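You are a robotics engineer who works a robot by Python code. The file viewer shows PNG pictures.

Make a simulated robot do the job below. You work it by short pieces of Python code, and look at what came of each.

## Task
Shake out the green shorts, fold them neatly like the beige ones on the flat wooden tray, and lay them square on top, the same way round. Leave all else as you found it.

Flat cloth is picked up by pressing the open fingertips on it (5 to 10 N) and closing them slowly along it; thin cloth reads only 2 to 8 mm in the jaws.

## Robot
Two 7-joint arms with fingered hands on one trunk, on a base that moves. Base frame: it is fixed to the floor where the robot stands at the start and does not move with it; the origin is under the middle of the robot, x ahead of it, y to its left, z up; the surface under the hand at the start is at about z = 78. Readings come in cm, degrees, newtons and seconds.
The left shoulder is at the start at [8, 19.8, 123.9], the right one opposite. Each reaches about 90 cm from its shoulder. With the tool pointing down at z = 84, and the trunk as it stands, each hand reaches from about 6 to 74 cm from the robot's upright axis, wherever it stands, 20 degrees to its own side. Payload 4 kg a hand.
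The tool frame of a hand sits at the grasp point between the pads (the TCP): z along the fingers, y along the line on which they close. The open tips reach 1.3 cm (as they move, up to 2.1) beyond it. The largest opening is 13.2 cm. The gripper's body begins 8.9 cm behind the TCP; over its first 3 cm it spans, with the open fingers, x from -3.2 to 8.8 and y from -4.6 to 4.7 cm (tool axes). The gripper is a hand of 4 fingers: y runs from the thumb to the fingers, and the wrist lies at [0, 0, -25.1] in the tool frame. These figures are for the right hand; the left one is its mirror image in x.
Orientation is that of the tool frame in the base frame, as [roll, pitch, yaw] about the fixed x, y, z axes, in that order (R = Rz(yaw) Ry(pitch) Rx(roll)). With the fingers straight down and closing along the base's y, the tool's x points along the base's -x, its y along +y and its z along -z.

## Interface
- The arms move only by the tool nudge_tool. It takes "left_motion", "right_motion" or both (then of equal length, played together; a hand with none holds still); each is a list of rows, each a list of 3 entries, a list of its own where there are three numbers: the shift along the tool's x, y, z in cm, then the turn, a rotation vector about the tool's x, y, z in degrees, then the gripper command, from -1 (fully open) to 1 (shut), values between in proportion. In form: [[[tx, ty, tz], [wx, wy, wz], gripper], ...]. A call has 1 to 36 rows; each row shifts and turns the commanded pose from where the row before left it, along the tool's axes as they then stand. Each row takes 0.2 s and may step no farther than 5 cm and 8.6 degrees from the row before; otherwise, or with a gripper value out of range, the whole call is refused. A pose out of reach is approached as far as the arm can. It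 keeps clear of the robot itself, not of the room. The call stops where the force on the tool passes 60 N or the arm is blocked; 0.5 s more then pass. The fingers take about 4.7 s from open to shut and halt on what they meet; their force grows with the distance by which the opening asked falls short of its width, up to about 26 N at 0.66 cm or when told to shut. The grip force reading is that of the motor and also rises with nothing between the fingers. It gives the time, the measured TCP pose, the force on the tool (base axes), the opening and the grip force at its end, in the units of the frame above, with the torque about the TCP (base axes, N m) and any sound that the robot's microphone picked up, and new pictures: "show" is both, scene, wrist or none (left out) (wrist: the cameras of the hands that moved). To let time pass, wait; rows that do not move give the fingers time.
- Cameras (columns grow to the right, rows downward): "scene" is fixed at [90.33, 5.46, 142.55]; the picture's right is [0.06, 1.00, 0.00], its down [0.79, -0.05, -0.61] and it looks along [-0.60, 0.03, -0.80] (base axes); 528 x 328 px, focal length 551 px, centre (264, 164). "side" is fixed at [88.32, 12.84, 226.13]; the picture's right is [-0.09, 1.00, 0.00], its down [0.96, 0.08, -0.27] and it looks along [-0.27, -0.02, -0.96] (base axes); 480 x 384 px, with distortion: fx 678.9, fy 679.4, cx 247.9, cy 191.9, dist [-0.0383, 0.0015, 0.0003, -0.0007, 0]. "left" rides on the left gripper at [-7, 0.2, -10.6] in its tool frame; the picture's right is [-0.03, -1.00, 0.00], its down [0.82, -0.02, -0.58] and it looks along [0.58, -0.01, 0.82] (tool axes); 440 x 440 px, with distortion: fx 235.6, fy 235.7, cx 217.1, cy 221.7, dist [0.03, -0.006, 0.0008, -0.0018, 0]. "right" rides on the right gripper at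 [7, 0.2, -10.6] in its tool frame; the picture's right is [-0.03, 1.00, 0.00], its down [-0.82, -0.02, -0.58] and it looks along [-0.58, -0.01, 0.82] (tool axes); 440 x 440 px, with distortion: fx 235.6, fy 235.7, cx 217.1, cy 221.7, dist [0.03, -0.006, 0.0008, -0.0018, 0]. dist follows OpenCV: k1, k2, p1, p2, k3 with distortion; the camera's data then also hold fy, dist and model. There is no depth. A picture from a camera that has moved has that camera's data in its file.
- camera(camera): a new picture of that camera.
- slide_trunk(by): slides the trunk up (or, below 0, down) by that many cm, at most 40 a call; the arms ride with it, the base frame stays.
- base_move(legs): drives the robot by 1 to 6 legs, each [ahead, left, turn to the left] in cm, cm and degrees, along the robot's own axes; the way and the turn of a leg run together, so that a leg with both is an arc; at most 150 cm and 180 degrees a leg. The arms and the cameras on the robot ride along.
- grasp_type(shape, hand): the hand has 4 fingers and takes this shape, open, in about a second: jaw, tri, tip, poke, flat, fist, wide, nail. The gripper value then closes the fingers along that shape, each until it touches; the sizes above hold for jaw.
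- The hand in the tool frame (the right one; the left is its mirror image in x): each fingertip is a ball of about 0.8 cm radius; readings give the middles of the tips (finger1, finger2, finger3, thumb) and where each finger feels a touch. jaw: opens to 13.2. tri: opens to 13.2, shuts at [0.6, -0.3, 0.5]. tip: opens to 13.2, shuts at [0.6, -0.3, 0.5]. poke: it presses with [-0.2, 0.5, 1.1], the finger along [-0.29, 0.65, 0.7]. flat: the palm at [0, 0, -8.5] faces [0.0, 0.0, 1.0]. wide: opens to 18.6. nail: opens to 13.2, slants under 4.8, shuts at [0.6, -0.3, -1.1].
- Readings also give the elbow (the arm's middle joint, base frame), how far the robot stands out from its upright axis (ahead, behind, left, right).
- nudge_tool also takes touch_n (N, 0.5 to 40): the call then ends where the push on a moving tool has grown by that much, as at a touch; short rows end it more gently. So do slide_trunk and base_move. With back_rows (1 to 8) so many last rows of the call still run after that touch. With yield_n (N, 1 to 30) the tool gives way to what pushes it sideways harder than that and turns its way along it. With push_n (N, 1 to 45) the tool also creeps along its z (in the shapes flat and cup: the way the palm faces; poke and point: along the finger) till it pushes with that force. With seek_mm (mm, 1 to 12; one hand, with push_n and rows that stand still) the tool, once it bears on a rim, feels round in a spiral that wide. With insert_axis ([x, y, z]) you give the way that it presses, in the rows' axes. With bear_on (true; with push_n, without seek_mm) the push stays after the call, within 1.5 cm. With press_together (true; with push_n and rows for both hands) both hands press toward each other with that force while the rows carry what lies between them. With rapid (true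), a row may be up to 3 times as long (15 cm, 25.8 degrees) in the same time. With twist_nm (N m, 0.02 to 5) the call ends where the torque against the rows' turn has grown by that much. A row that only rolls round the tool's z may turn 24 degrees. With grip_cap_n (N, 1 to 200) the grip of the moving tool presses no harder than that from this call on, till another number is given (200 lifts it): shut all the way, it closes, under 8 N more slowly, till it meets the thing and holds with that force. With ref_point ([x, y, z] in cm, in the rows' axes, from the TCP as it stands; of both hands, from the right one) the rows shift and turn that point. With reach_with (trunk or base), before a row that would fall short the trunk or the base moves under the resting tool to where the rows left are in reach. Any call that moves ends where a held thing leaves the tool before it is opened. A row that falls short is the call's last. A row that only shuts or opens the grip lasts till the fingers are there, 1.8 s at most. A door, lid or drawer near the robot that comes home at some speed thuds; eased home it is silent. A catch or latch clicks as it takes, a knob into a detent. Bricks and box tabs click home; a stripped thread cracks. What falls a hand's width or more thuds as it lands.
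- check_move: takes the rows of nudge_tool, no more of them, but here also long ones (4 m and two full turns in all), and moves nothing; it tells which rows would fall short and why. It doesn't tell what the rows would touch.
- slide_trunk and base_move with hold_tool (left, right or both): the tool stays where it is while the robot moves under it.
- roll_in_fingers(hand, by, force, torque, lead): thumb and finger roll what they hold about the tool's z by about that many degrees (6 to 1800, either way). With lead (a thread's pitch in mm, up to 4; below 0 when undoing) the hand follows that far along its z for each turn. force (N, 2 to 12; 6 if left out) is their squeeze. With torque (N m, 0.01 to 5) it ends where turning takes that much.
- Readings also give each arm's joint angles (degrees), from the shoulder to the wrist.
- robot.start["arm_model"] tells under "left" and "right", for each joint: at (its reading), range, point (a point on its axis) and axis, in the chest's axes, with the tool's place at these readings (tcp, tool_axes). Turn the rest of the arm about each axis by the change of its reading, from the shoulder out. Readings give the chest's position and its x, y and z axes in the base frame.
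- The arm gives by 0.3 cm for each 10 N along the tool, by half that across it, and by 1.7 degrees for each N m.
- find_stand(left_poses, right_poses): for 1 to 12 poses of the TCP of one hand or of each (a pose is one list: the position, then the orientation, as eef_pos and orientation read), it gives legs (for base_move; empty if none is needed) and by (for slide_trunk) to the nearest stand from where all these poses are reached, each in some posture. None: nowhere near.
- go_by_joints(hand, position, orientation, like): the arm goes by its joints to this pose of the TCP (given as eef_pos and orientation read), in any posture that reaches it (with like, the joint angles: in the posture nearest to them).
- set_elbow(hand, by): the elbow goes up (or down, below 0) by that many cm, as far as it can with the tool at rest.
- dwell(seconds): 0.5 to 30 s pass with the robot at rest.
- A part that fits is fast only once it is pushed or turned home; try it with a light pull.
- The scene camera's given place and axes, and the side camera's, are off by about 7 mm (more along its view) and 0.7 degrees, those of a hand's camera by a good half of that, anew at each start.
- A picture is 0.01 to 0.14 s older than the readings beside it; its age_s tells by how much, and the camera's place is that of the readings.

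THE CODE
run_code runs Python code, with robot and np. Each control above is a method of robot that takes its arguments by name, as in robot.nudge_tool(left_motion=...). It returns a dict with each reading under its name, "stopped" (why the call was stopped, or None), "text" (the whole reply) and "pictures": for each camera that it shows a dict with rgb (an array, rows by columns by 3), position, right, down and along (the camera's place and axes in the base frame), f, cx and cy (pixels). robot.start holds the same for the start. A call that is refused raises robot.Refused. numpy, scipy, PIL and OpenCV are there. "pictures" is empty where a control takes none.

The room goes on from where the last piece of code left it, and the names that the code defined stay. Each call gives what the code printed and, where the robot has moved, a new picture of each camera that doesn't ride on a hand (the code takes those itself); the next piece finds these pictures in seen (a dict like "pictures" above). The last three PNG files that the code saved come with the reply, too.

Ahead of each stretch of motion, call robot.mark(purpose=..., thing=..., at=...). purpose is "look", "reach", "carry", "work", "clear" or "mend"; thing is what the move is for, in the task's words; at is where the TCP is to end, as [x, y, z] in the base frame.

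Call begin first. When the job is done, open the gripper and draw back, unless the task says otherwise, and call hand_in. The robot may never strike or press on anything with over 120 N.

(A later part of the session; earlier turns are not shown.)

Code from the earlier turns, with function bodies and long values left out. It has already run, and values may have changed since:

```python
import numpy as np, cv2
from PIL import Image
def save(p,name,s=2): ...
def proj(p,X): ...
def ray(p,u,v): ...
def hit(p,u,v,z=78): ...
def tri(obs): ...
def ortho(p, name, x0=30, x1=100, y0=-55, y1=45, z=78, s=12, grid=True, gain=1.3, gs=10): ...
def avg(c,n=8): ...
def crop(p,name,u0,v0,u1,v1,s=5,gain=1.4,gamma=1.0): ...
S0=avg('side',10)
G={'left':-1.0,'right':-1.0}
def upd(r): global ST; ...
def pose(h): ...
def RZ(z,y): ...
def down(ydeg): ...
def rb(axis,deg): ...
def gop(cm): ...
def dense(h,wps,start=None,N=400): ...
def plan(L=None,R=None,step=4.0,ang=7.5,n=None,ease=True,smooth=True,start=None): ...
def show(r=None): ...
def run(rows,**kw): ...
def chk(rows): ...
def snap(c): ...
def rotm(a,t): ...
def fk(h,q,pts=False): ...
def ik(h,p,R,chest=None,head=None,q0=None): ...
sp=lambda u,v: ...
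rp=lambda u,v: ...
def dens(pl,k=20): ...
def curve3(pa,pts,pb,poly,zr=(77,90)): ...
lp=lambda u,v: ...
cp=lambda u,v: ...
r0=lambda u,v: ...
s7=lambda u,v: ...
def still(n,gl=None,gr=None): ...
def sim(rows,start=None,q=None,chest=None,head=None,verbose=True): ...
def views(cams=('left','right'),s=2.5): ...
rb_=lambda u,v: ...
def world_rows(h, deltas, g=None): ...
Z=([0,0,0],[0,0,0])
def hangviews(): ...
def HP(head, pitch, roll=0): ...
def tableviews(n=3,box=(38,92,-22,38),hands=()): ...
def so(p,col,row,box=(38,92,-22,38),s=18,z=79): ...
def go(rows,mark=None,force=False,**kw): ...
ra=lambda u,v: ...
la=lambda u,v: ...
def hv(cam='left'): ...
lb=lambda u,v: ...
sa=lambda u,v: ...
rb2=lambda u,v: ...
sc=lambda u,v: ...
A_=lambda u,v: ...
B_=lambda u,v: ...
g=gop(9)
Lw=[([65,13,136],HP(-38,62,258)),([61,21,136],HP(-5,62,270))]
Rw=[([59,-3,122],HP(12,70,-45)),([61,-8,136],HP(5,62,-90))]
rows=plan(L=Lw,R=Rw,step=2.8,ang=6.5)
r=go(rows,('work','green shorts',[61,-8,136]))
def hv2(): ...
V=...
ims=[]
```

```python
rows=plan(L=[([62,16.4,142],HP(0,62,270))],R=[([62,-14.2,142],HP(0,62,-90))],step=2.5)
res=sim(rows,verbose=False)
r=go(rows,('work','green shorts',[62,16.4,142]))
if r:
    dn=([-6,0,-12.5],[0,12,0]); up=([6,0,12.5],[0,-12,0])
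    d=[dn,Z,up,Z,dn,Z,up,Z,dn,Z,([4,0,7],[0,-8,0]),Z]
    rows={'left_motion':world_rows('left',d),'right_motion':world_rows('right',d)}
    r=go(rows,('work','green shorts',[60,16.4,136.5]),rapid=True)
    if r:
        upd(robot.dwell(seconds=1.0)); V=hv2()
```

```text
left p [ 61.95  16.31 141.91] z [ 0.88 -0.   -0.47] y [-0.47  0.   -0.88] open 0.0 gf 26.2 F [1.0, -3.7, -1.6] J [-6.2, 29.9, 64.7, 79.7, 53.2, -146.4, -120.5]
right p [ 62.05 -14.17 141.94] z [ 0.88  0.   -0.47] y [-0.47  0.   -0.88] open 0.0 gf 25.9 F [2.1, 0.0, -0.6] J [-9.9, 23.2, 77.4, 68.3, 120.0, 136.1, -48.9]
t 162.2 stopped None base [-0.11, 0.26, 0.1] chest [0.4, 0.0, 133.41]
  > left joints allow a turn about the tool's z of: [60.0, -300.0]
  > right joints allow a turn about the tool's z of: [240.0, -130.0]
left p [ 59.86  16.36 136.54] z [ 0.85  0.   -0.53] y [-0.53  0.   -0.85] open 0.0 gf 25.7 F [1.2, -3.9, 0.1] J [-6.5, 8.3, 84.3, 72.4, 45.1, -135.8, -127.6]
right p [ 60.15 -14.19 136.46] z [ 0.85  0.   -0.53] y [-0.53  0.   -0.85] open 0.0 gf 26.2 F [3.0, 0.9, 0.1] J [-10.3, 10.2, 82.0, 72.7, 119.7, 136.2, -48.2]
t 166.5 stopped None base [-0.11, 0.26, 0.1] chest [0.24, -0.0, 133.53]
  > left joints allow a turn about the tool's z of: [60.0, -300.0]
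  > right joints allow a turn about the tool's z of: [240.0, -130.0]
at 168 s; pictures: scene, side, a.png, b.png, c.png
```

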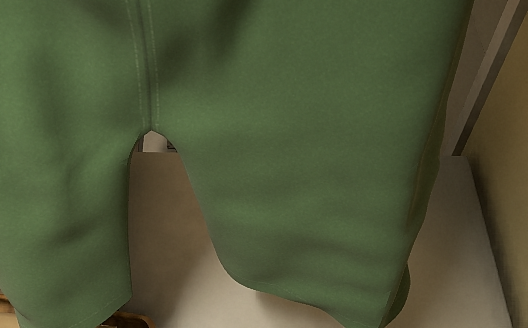

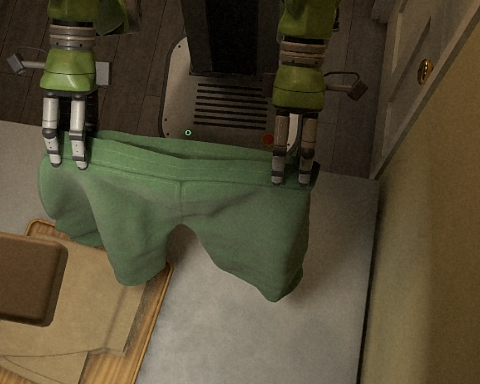

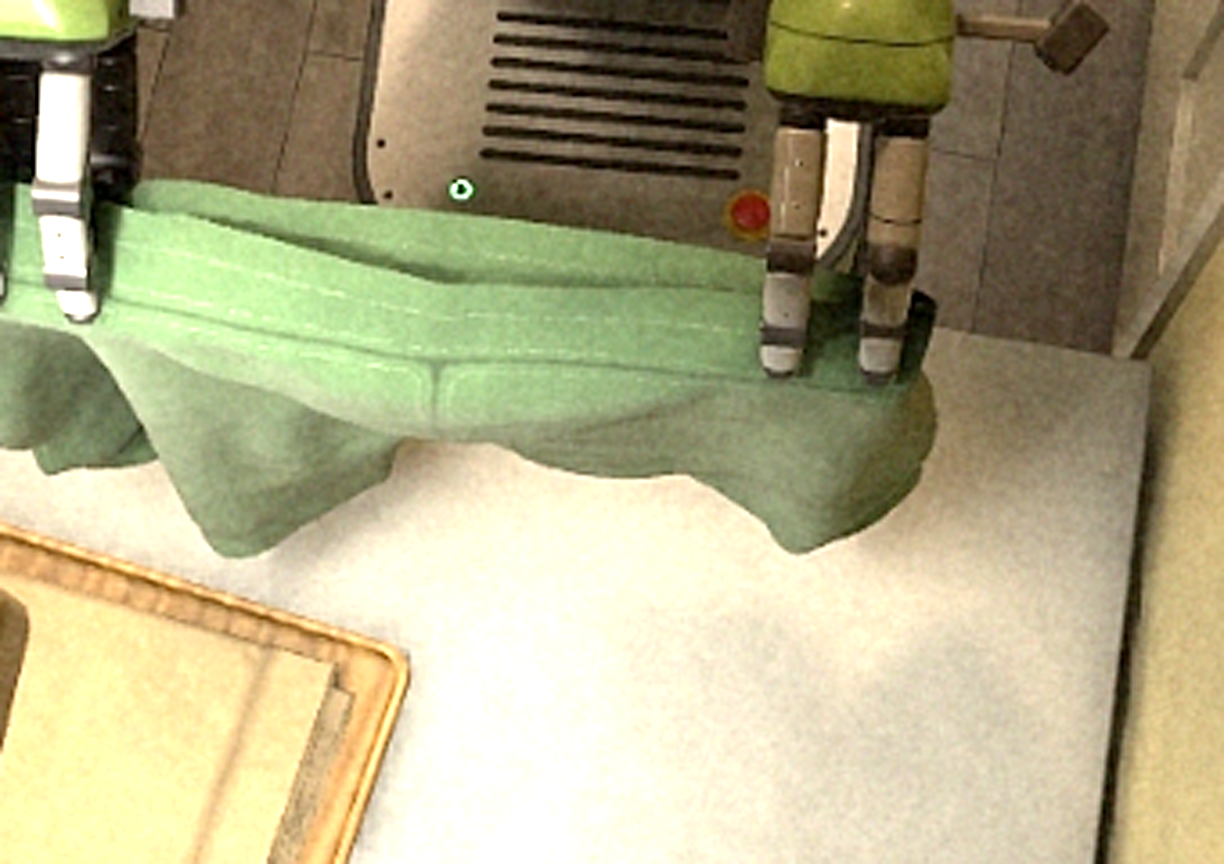

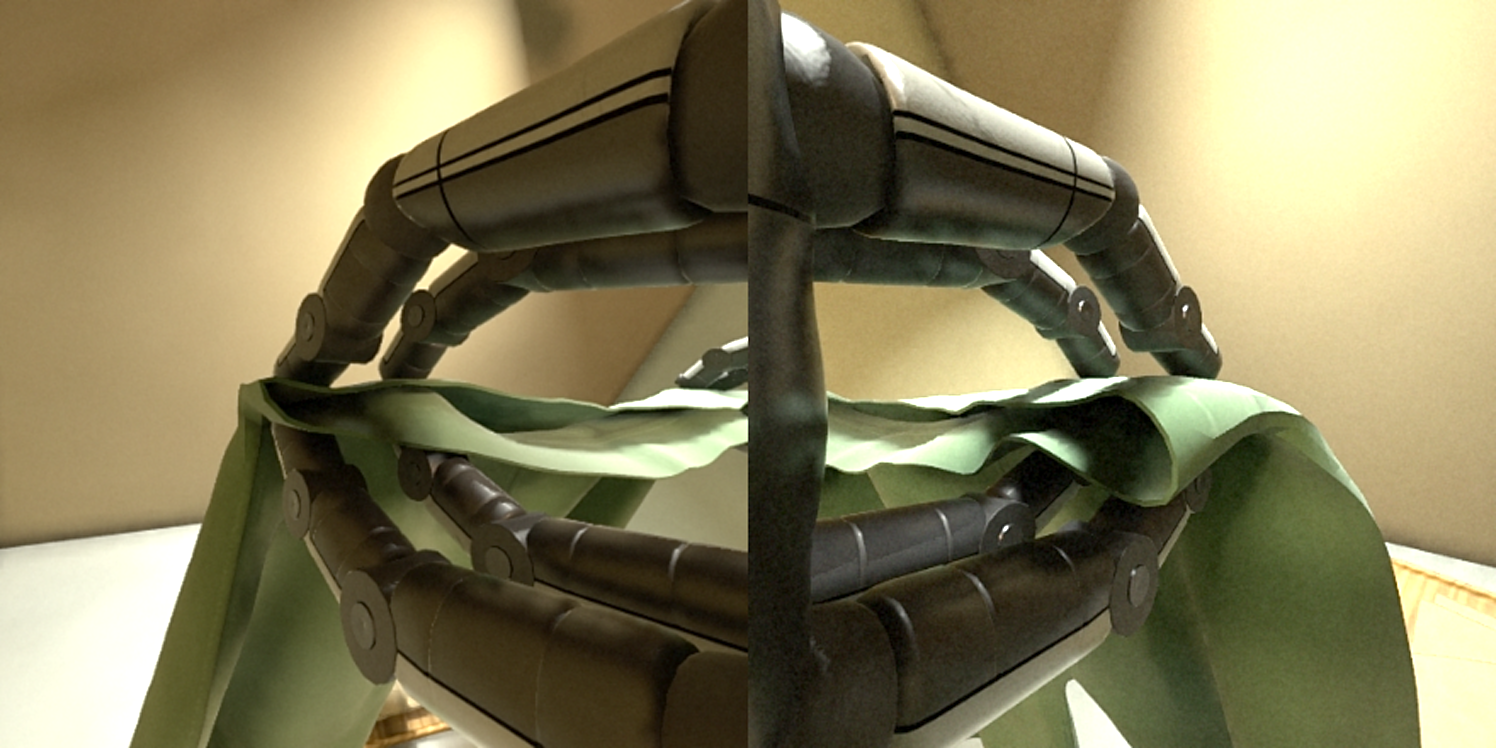

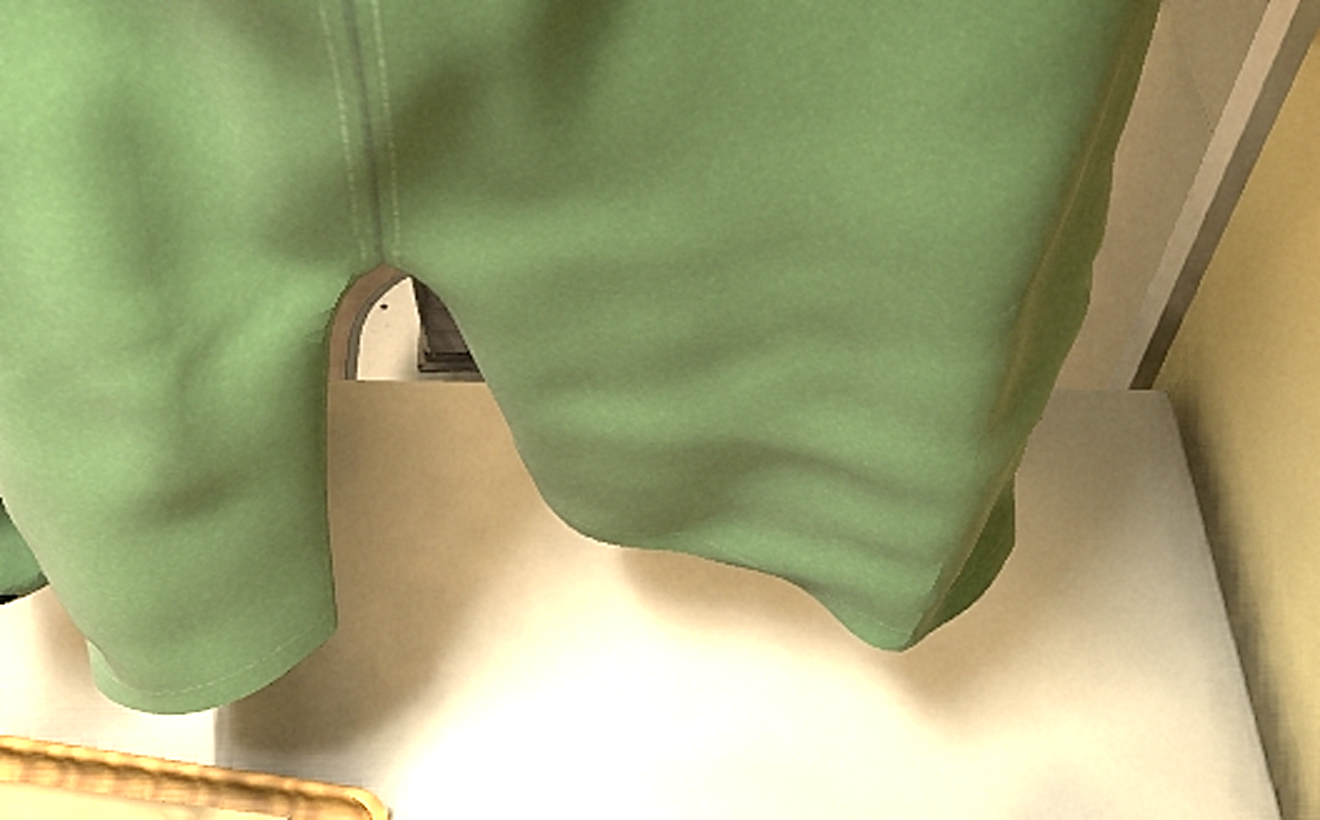

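```python
def both(wp,yc=1.1,w=30.6,hd=0):
    L=[([x,yc+w/2,z],HP(hd,p,270)) for x,z,p in wp]; R=[([x,yc-w/2,z],HP(-hd,p,-90)) for x,z,p in wp]
    return L,R
L,R=both([(78,134,66),(86.5,128,72),(84,121,70),(66,102,60),(50,87,50),(43.5,82,46)],hd=4)
rows=plan(L=L,R=R,step=4.2)
sim(rows); chk(rows)
```

```text
left end q [ -15.  -44.   29.  103.   -5.  -52. -139.] bad []
right end q [-22. -40.  24. 105. 140.  57.  20.] bad []
24 rows: every row is in reach
left fingertips at the last pose, as now bent (base frame): [[43.2, 18.0, 80.7], [43.7, 14.4, 81.3], [44.7, 14.5, 82.1], [44.3, 18.2, 81.9]]
right fingertips at the last pose, as now bent (base frame): [[42.9, -16.1, 81.1], [43.2, -12.5, 81.3], [44.2, -12.6, 82.3], [43.8, -16.3, 82.3]]
at 172 s; pictures: scene, side
```

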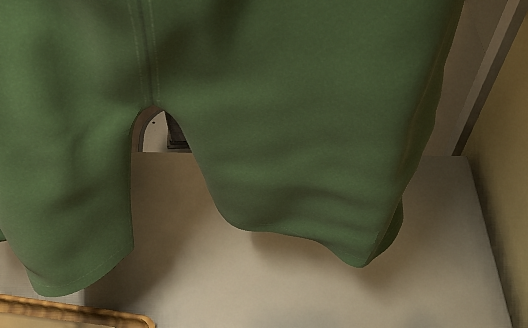

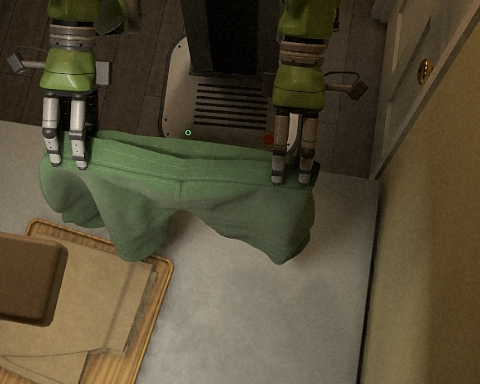

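```python
L,R=both([(76,135.5,66),(87,131.5,72),(85.5,121,70),(66,101,60),(50,86.5,50),(43.5,82,46)],hd=4)
rows=plan(L=L,R=R,step=4.2)
r=go(rows,('work','green shorts',[43.5,16.4,82]))
def top(n=4,box=(32,96,-42,40),z=79,s=15,extra=('left','right')):
    V={c:avg(c,n) for c in ('side','scene')+tuple(extra)}
    ortho(V['side'],'a.png',*box,z=z,s=s,gain=1.6,gs=5)
    if len(extra)==2:
        crop({'rgb':np.hstack([V['left']['rgb'],V['right']['rgb']])},'b.png',0,0,880,440,1.7,1.4,0.85)
    return V
if r: V=top()
```

```text
left p [43.39 16.29 81.99] z [ 0.72  0.05 -0.69] y [-0.69 -0.05 -0.72] open 0.0 gf 26.3 F [-0.3, -2.6, 0.1] J [-15.1, -44.5, 30.2, 102.3, -5.3, -52.7, -138.5]
right p [ 43.04 -14.34  82.15] z [ 0.72 -0.05 -0.69] y [-0.69  0.04 -0.72] open 0.0 gf 26.2 F [3.9, 1.7, -0.2] J [-21.6, -42.4, 27.2, 104.2, 140.2, 56.7, 20.0]
t 182.8 stopped None base [-0.11, 0.26, 0.1] chest [0.05, 0.0, 133.27]
  > left joints allow a turn about the tool's z of: [30.0, -310.0]
  > right joints allow a turn about the tool's z of: [150.0, -200.0]
at 183 s; pictures: scene, side, a.png, b.png
```

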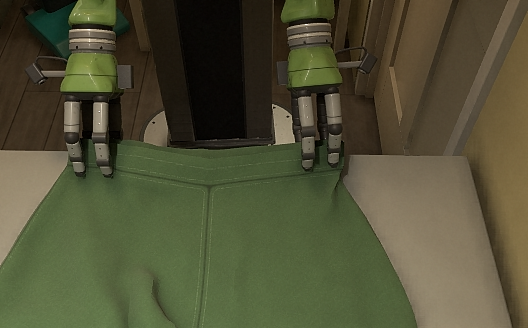

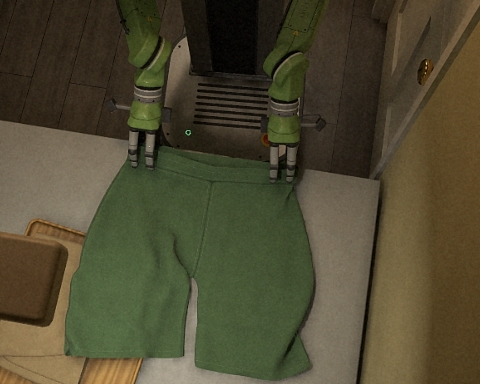

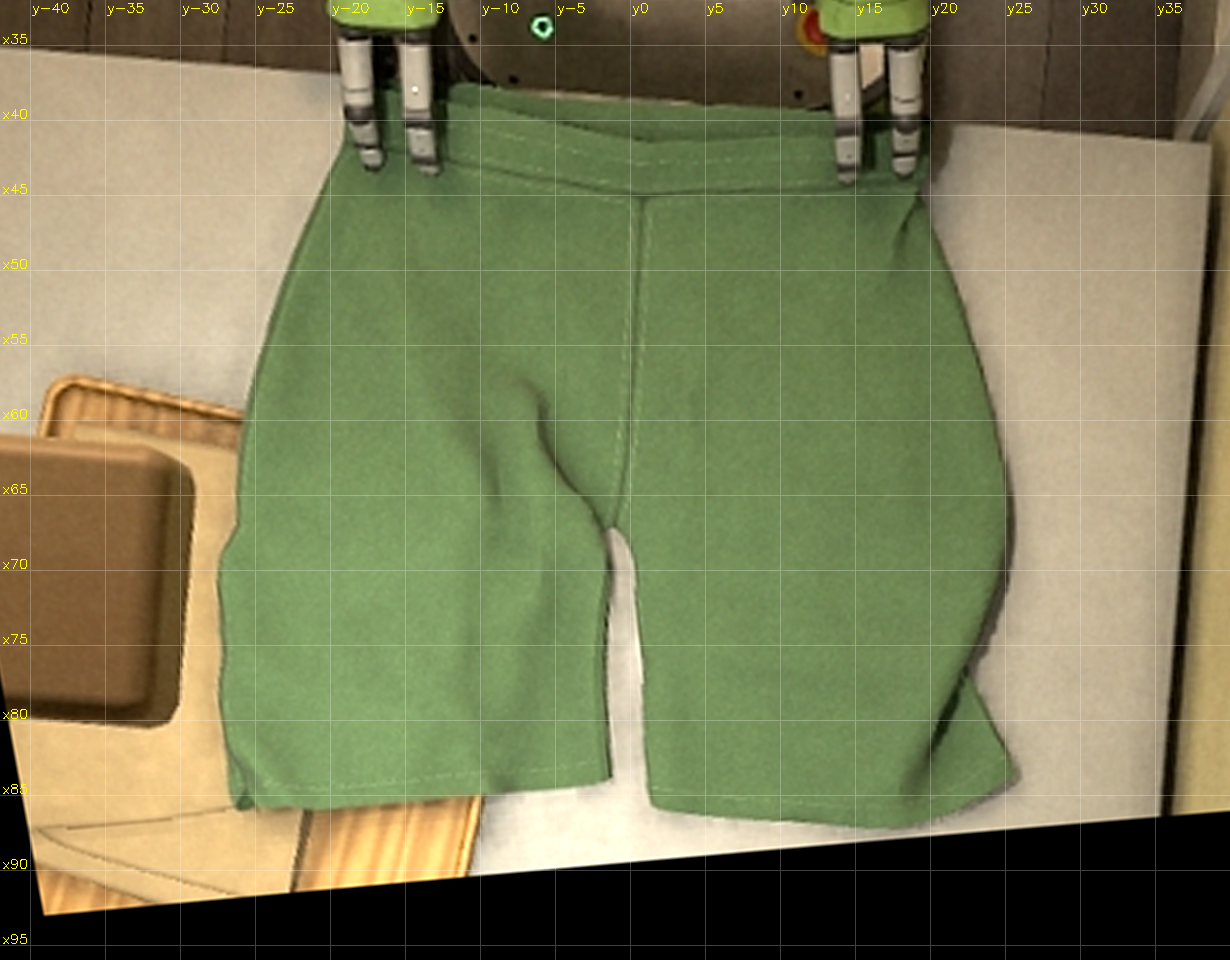

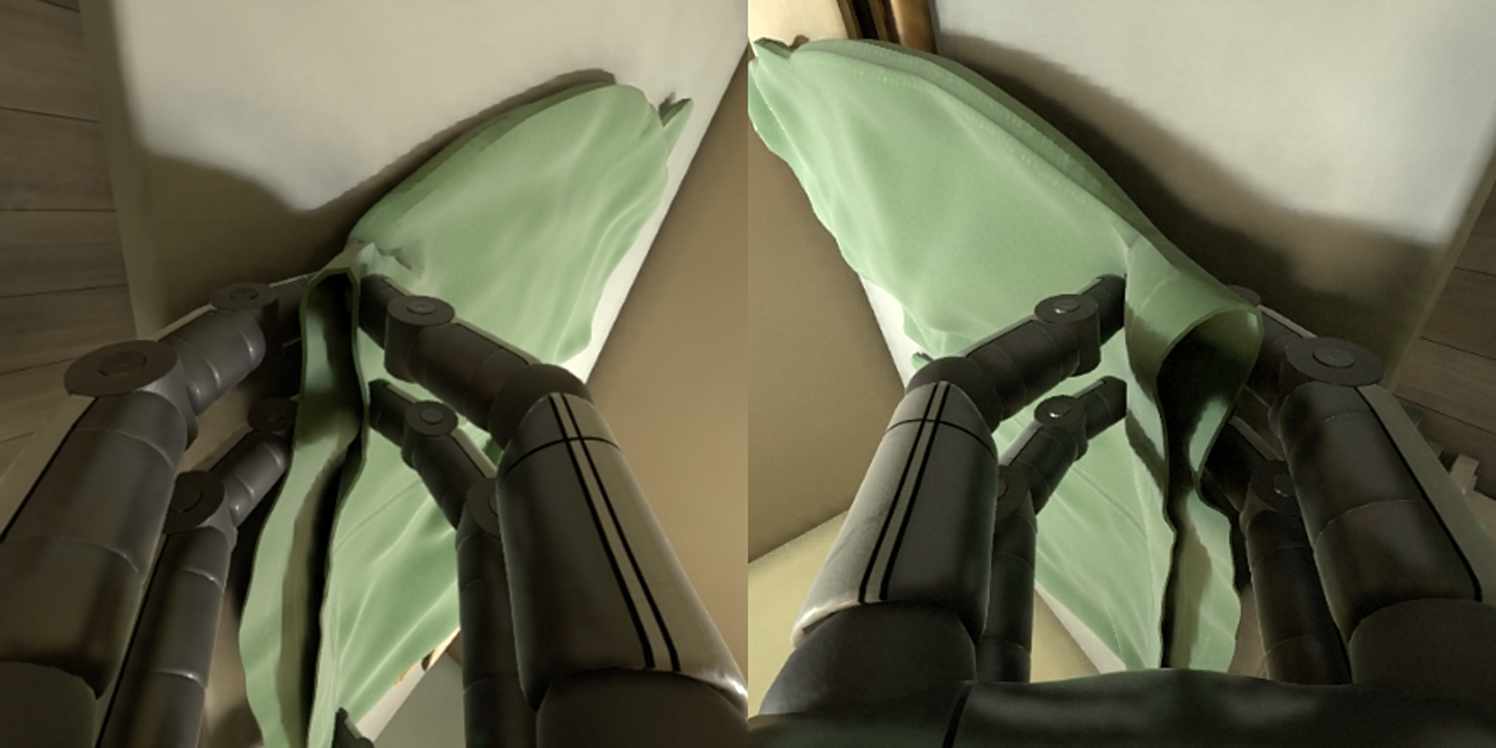

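```python
g=gop(3.2)
pl,Rl=pose('left');pr,Rr=pose('right')
rows0=still(6,gl=g,gr=g)
G['left']=G['right']=g
rows1=plan(L=[(pl+[-3,0,0.3],None,g),(pl+[-6,0.3,2.5],None,g),([38,18,95],HP(0,30,255),g)],R=[(pr+[-3,0,0.3],None,g),(pr+[-6,-0.3,2.5],None,g),([38,-18,95],HP(0,30,-75),g)],step=2.2)
G['left']=G['right']=1.0
rows={k:rows0[k]+rows1[k] for k in rows0}
r=go(rows,('clear','green shorts',[38,18,95]))
if r:
    V=top(); crop(V['side'],'c.png',40,250,340,384,4.5,1.9,0.9)
```

```text
left p [38.15 17.96 94.95] z [ 0.5  -0.   -0.86] y [-0.84 -0.26 -0.49] open 3.28 gf 0.1 F [-0.7, -3.0, 0.2] J [-5.7, -59.3, 56.0, 117.0, 28.3, -100.8, -128.7]
right p [ 38.05 -18.01  95.03] z [ 0.5   0.   -0.87] y [-0.84  0.26 -0.48] open 3.28 gf 0.0 F [3.2, 1.0, -0.2] J [-5.5, -55.6, 51.6, 119.8, 144.7, 104.0, -12.5]
t 187.7 stopped None base [-0.11, 0.26, 0.1] chest [0.02, 0.0, 133.27]
  > left joints allow a turn about the tool's z of: [50.0, -300.0]
  > right joints allow a turn about the tool's z of: [190.0, -160.0]
at 188 s; pictures: scene, side, a.png, b.png, c.png
```

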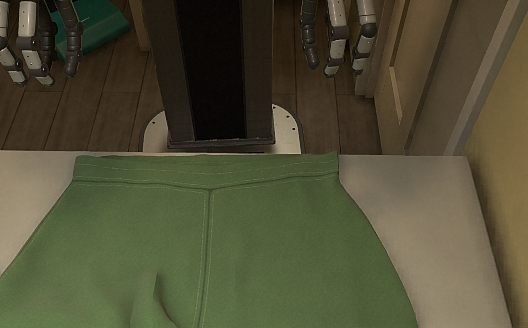

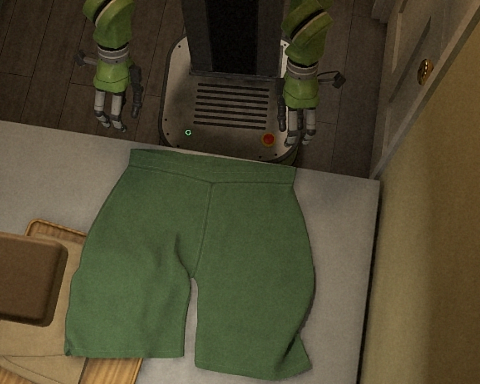

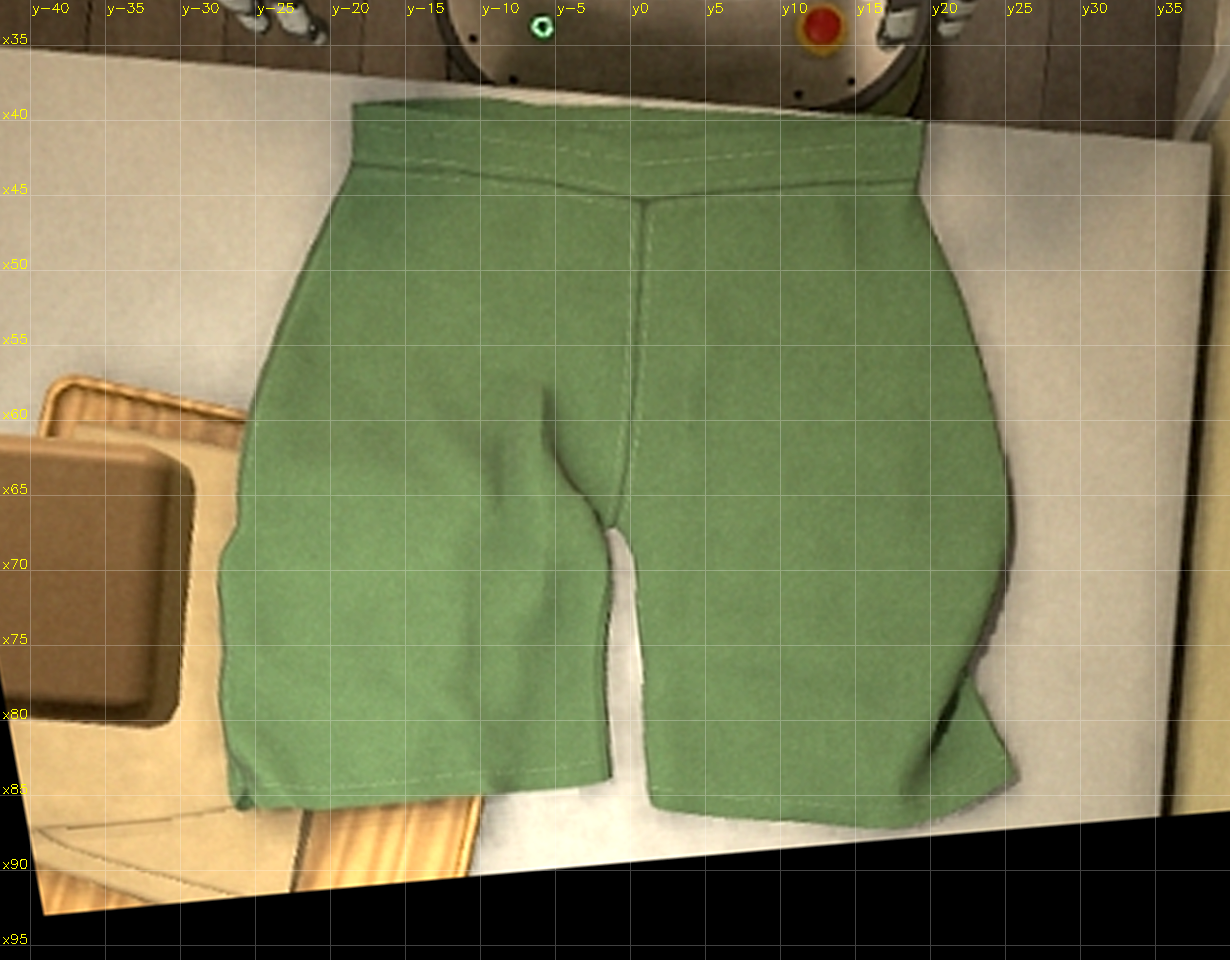

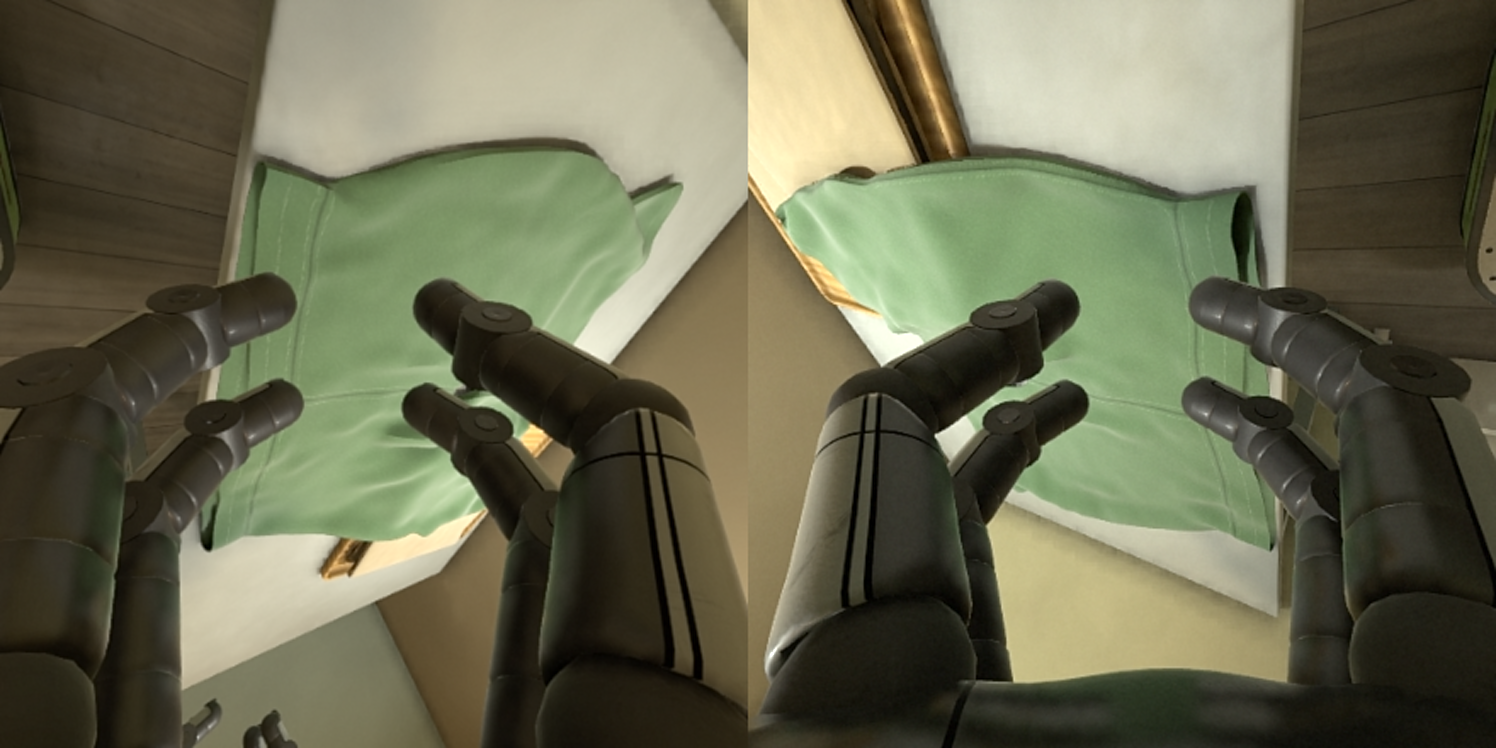

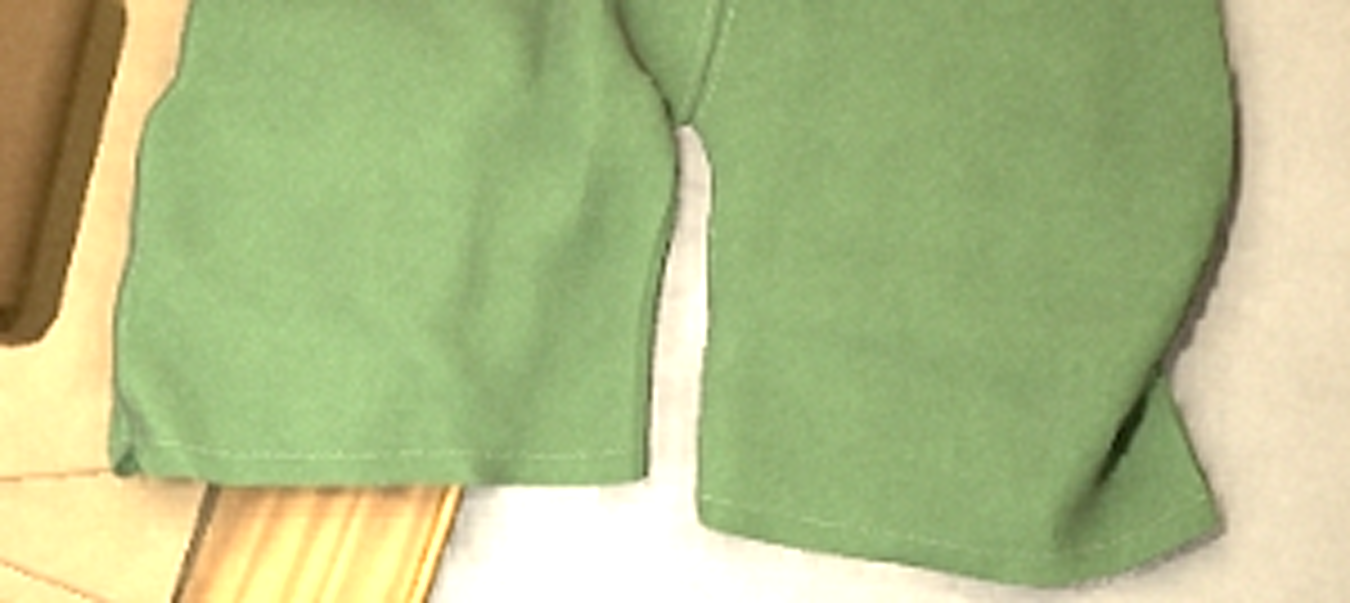

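```python
robot.mark(purpose='reach',thing='green shorts',at=[84,22.5,88])
r=upd(robot.base_move(legs=[[23,-2,0]])); show(r)
RLc=down(203)
rows=plan(L=[([83.5,22.5,89],RLc,gop(6.5))],step=3.5)
sim(rows)
r=go(rows)
if r:
    V={c:avg(c,3) for c in ('side','left')}
    crop(V['left'],'b.png',0,0,440,440,2.5,1.4,0.9)
    ortho(V['left'],'a.png',68,98,5,38,z=78.7,s=30,gain=1.4,gs=2)
```

```text
left p [60.62 15.79 94.85] z [ 0.5  -0.   -0.87] y [-0.84 -0.25 -0.48] open 3.28 gf 0.0 F [-1.5, -0.6, 0.9] J [-5.9, -59.1, 56.0, 116.8, 28.2, -100.7, -128.6]
right p [ 60.4  -20.13  94.97] z [ 0.5   0.   -0.87] y [-0.84  0.26 -0.48] open 3.28 gf 0.0 F [1.5, -0.6, -1.2] J [-5.5, -55.6, 51.6, 119.8, 144.7, 104.0, -12.5]
t 190.0 stopped None base [22.21, -2.08, 0.0] chest [22.45, -2.06, 133.27]
left end q [   5.   21.   42.   35.   42. -122. -120.] bad []
left p [83.37 22.56 89.07] z [-0.  0. -1.] y [-0.92 -0.39  0.  ] open 6.47 gf 0.1 F [2.1, -0.6, 0.4] J [5.3, 20.6, 42.5, 34.8, 41.6, -121.3, -120.7]
right p [ 60.26 -20.1   95.01] z [ 0.5   0.   -0.87] y [-0.84  0.26 -0.48] open 3.28 gf 0.1 F [1.6, 0.1, -1.0] J [-5.6, -57.0, 52.5, 118.8, 145.7, 101.9, -11.5]
t 192.4 stopped None base [22.19, -2.07, 0.0] chest [22.4, -2.02, 133.74]
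  > left joints allow a turn about the tool's z of: [50.0, -300.0]
at 192 s; pictures: scene, side, b.png, a.png
```

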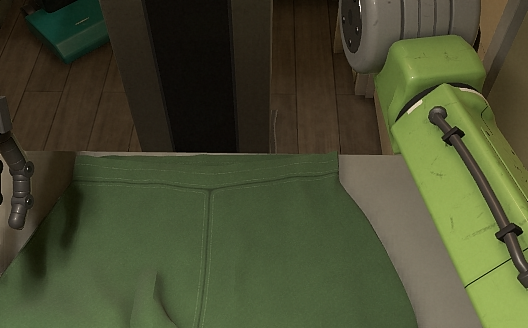

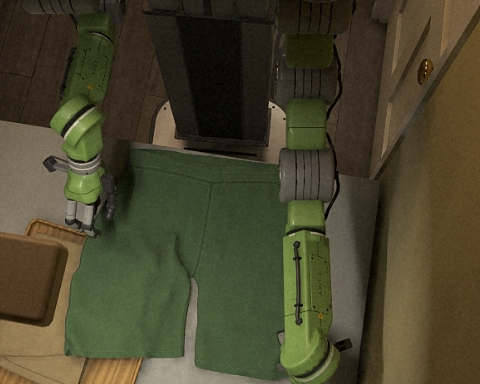

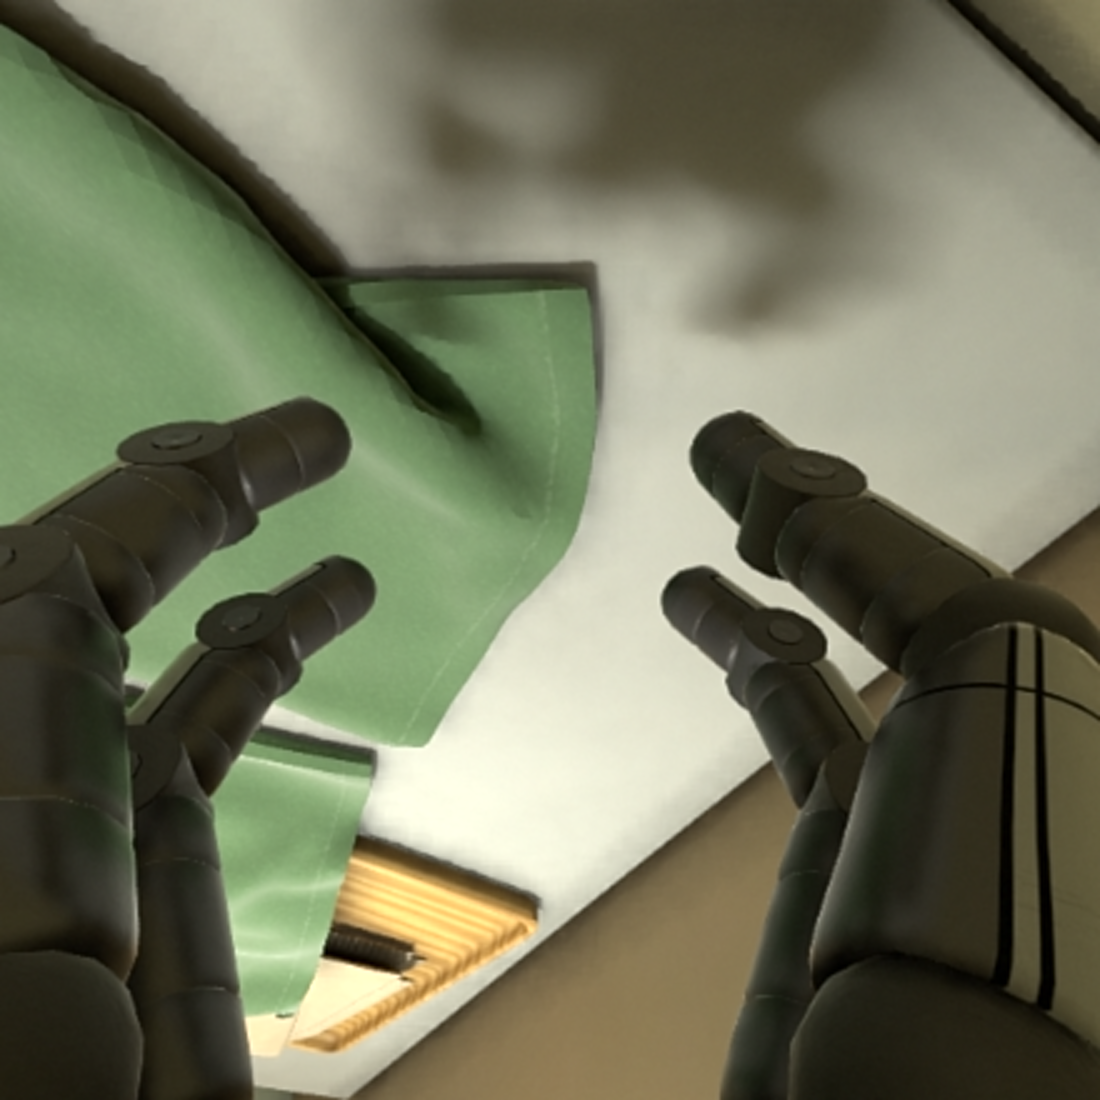

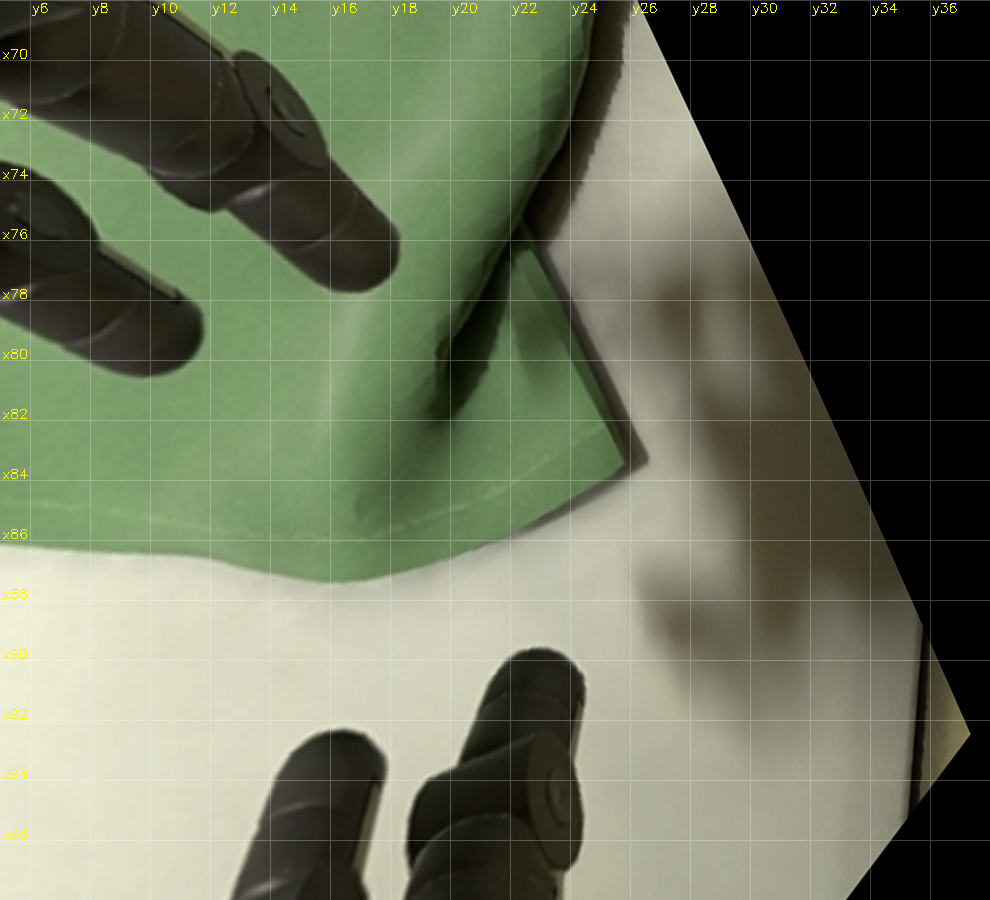

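```python
g=gop(5.2)
rows=plan(L=[([84.2,22.7,81.6],down(205),g)],step=3)
r=go(rows,('reach','green shorts',[84.2,22.7,79.8]))
r=run({'left_motion':[[[0,0,0.4],[0,0,0],g]]*8},touch_n=5); show(r)
crop(snap('left'),'a.png',0,0,440,440,2.5,1.4,0.9)
r=run(still(14,gl=1.0),push_n=6); show(r)
crop(snap('left'),'b.png',0,0,440,440,2.5,1.4,0.9)
```

```text
left p [84.21 22.56 81.69] z [ 0. -0. -1.] y [-0.91 -0.42 -0.  ] open 5.15 gf 0.1 F [2.0, -1.0, 1.5] J [5.3, 27.9, 27.6, 31.2, 33.0, -104.6, -127.2]
right p [ 60.33 -20.1   94.99] z [ 0.5   0.   -0.87] y [-0.84  0.26 -0.48] open 3.28 gf 0.0 F [1.3, 0.5, -0.9] J [-5.5, -57.0, 52.5, 118.7, 145.7, 101.9, -11.5]
t 194.4 stopped None base [22.19, -2.07, 0.0] chest [22.47, -2.01, 133.74]
  > left joints allow a turn about the tool's z of: [40.0, -300.0]
left p [84.34 22.62 79.81] z [-0. -0. -1.] y [-0.91 -0.42  0.  ] open 5.2 gf 0.1 F [0.1, -1.3, 3.1] J [5.4, 30.8, 23.1, 29.2, 31.0, -100.0, -129.4]
right p [ 60.36 -20.09  94.99] z [ 0.5   0.   -0.87] y [-0.84  0.26 -0.48] open 3.28 gf 0.1 F [0.7, 1.1, -0.3] J [-5.5, -56.9, 52.6, 118.7, 145.7, 101.9, -11.5]
t 196.3 stopped stopped in row 7 (left hand): the force on the tool changed by as much as was asked; the commanded pose now lies on the row's line, as far along as the tool got base [22.2, -2.07, 0.0] chest [22.48, -2.0, 133.73]
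  > left joints allow a turn about the tool's z of: [40.0, -300.0]
  > stopped in row 7 (left hand): the force on the tool changed by as much as was asked; the commanded pose now lies on the row's line, as far along as the tool got
left p [84.29 22.59 79.77] z [ 0. -0. -1.] y [-0.91 -0.42  0.  ] open 0.0 gf 25.7 F [-0.3, -2.2, 6.1] J [5.3, 30.9, 22.9, 29.2, 30.7, -99.7, -129.4]
right p [ 60.29 -20.12  95.01] z [ 0.5   0.   -0.87] y [-0.84  0.26 -0.48] open 3.28 gf 0.0 F [0.9, 1.4, -0.7] J [-5.5, -56.9, 52.6, 118.7, 145.7, 101.9, -11.5]
t 201.5 stopped None base [22.19, -2.07, 0.0] chest [22.38, -2.05, 133.74]
  > left joints allow a turn about the tool's z of: [40.0, -300.0]
at 202 s; pictures: scene, side, a.png, b.png
```

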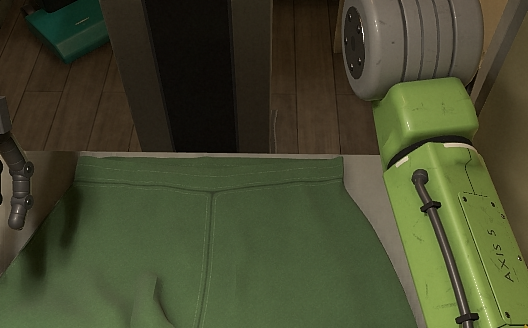

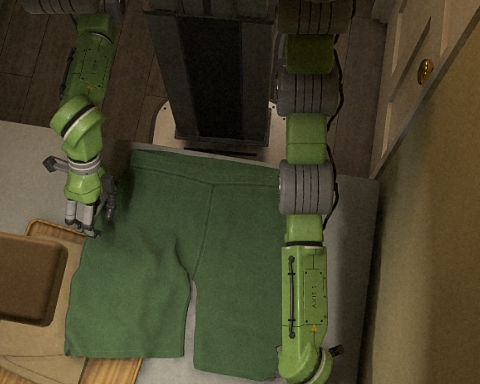

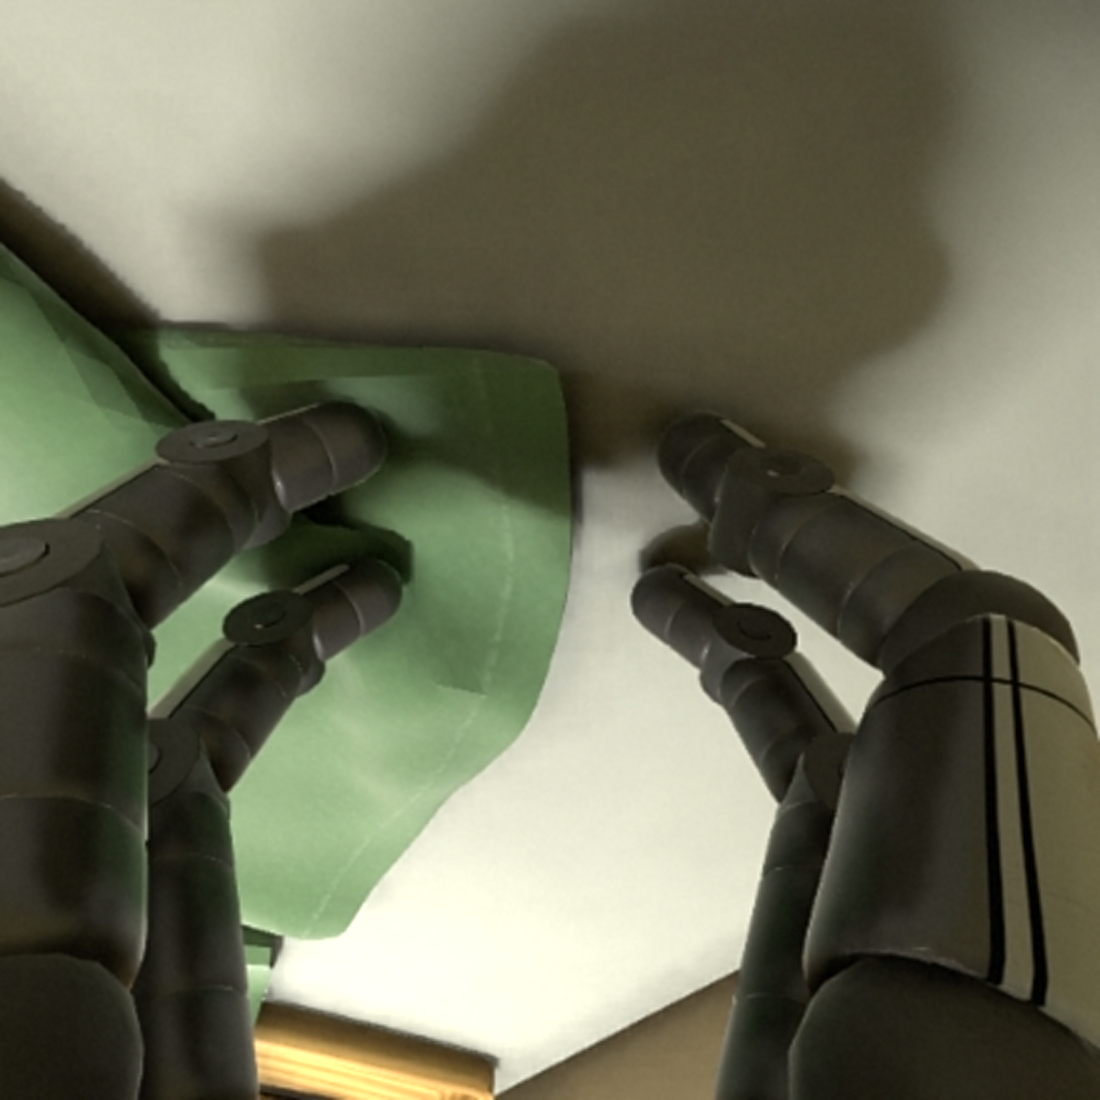

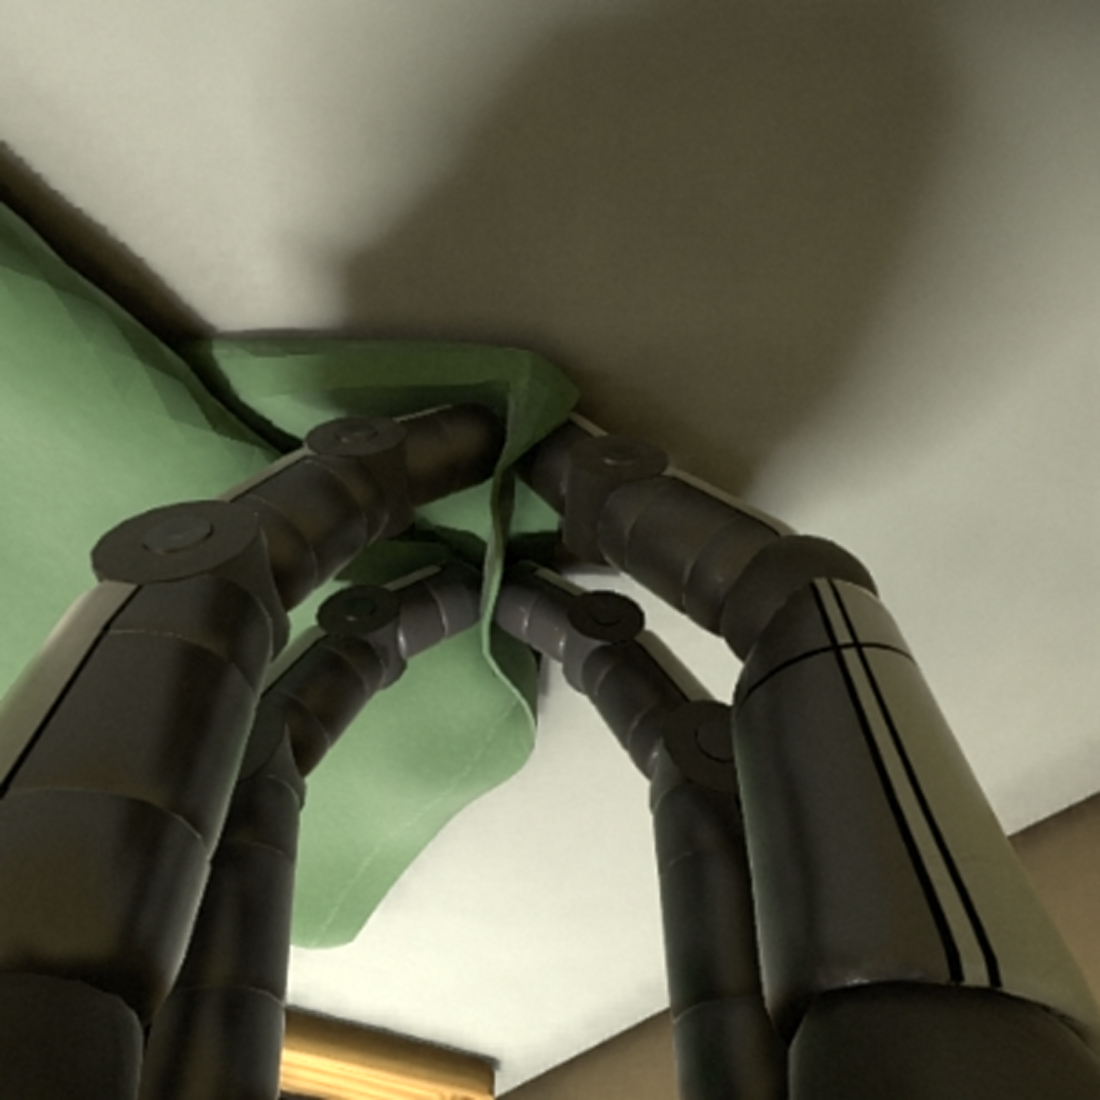

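```python
rows=plan(L=[([84,22.8,84],down(195)),([83.6,23.2,87],down(172))],step=1.6,ang=6)
r=go(rows,('work','green shorts',[83.6,23.2,87]))
V={c:avg(c,2) for c in ('side','left','right')}
crop(V['left'],'b.png',0,0,440,440,2.5,1.4,0.9); crop(V['right'],'c.png',0,0,440,440,2.5,1.3,0.9)
```

```text
left p [83.56 23.13 86.81] z [-0. -0. -1.] y [-0.99  0.14  0.  ] open 0.0 gf 26.2 F [1.9, -0.7, 1.0] J [6.0, 22.6, 35.8, 37.4, 39.8, -117.9, -154.1]
right p [ 60.33 -20.1   95.  ] z [ 0.5   0.   -0.87] y [-0.84  0.26 -0.48] open 3.28 gf 0.0 F [1.2, 2.2, -1.0] J [-5.5, -56.9, 52.6, 118.7, 145.7, 101.9, -11.5]
t 203.6 stopped None base [22.19, -2.07, 0.0] chest [22.46, -2.01, 133.74]
  > left joints allow a turn about the tool's z of: [20.0, -330.0]
at 204 s; pictures: scene, side, b.png, c.png
```

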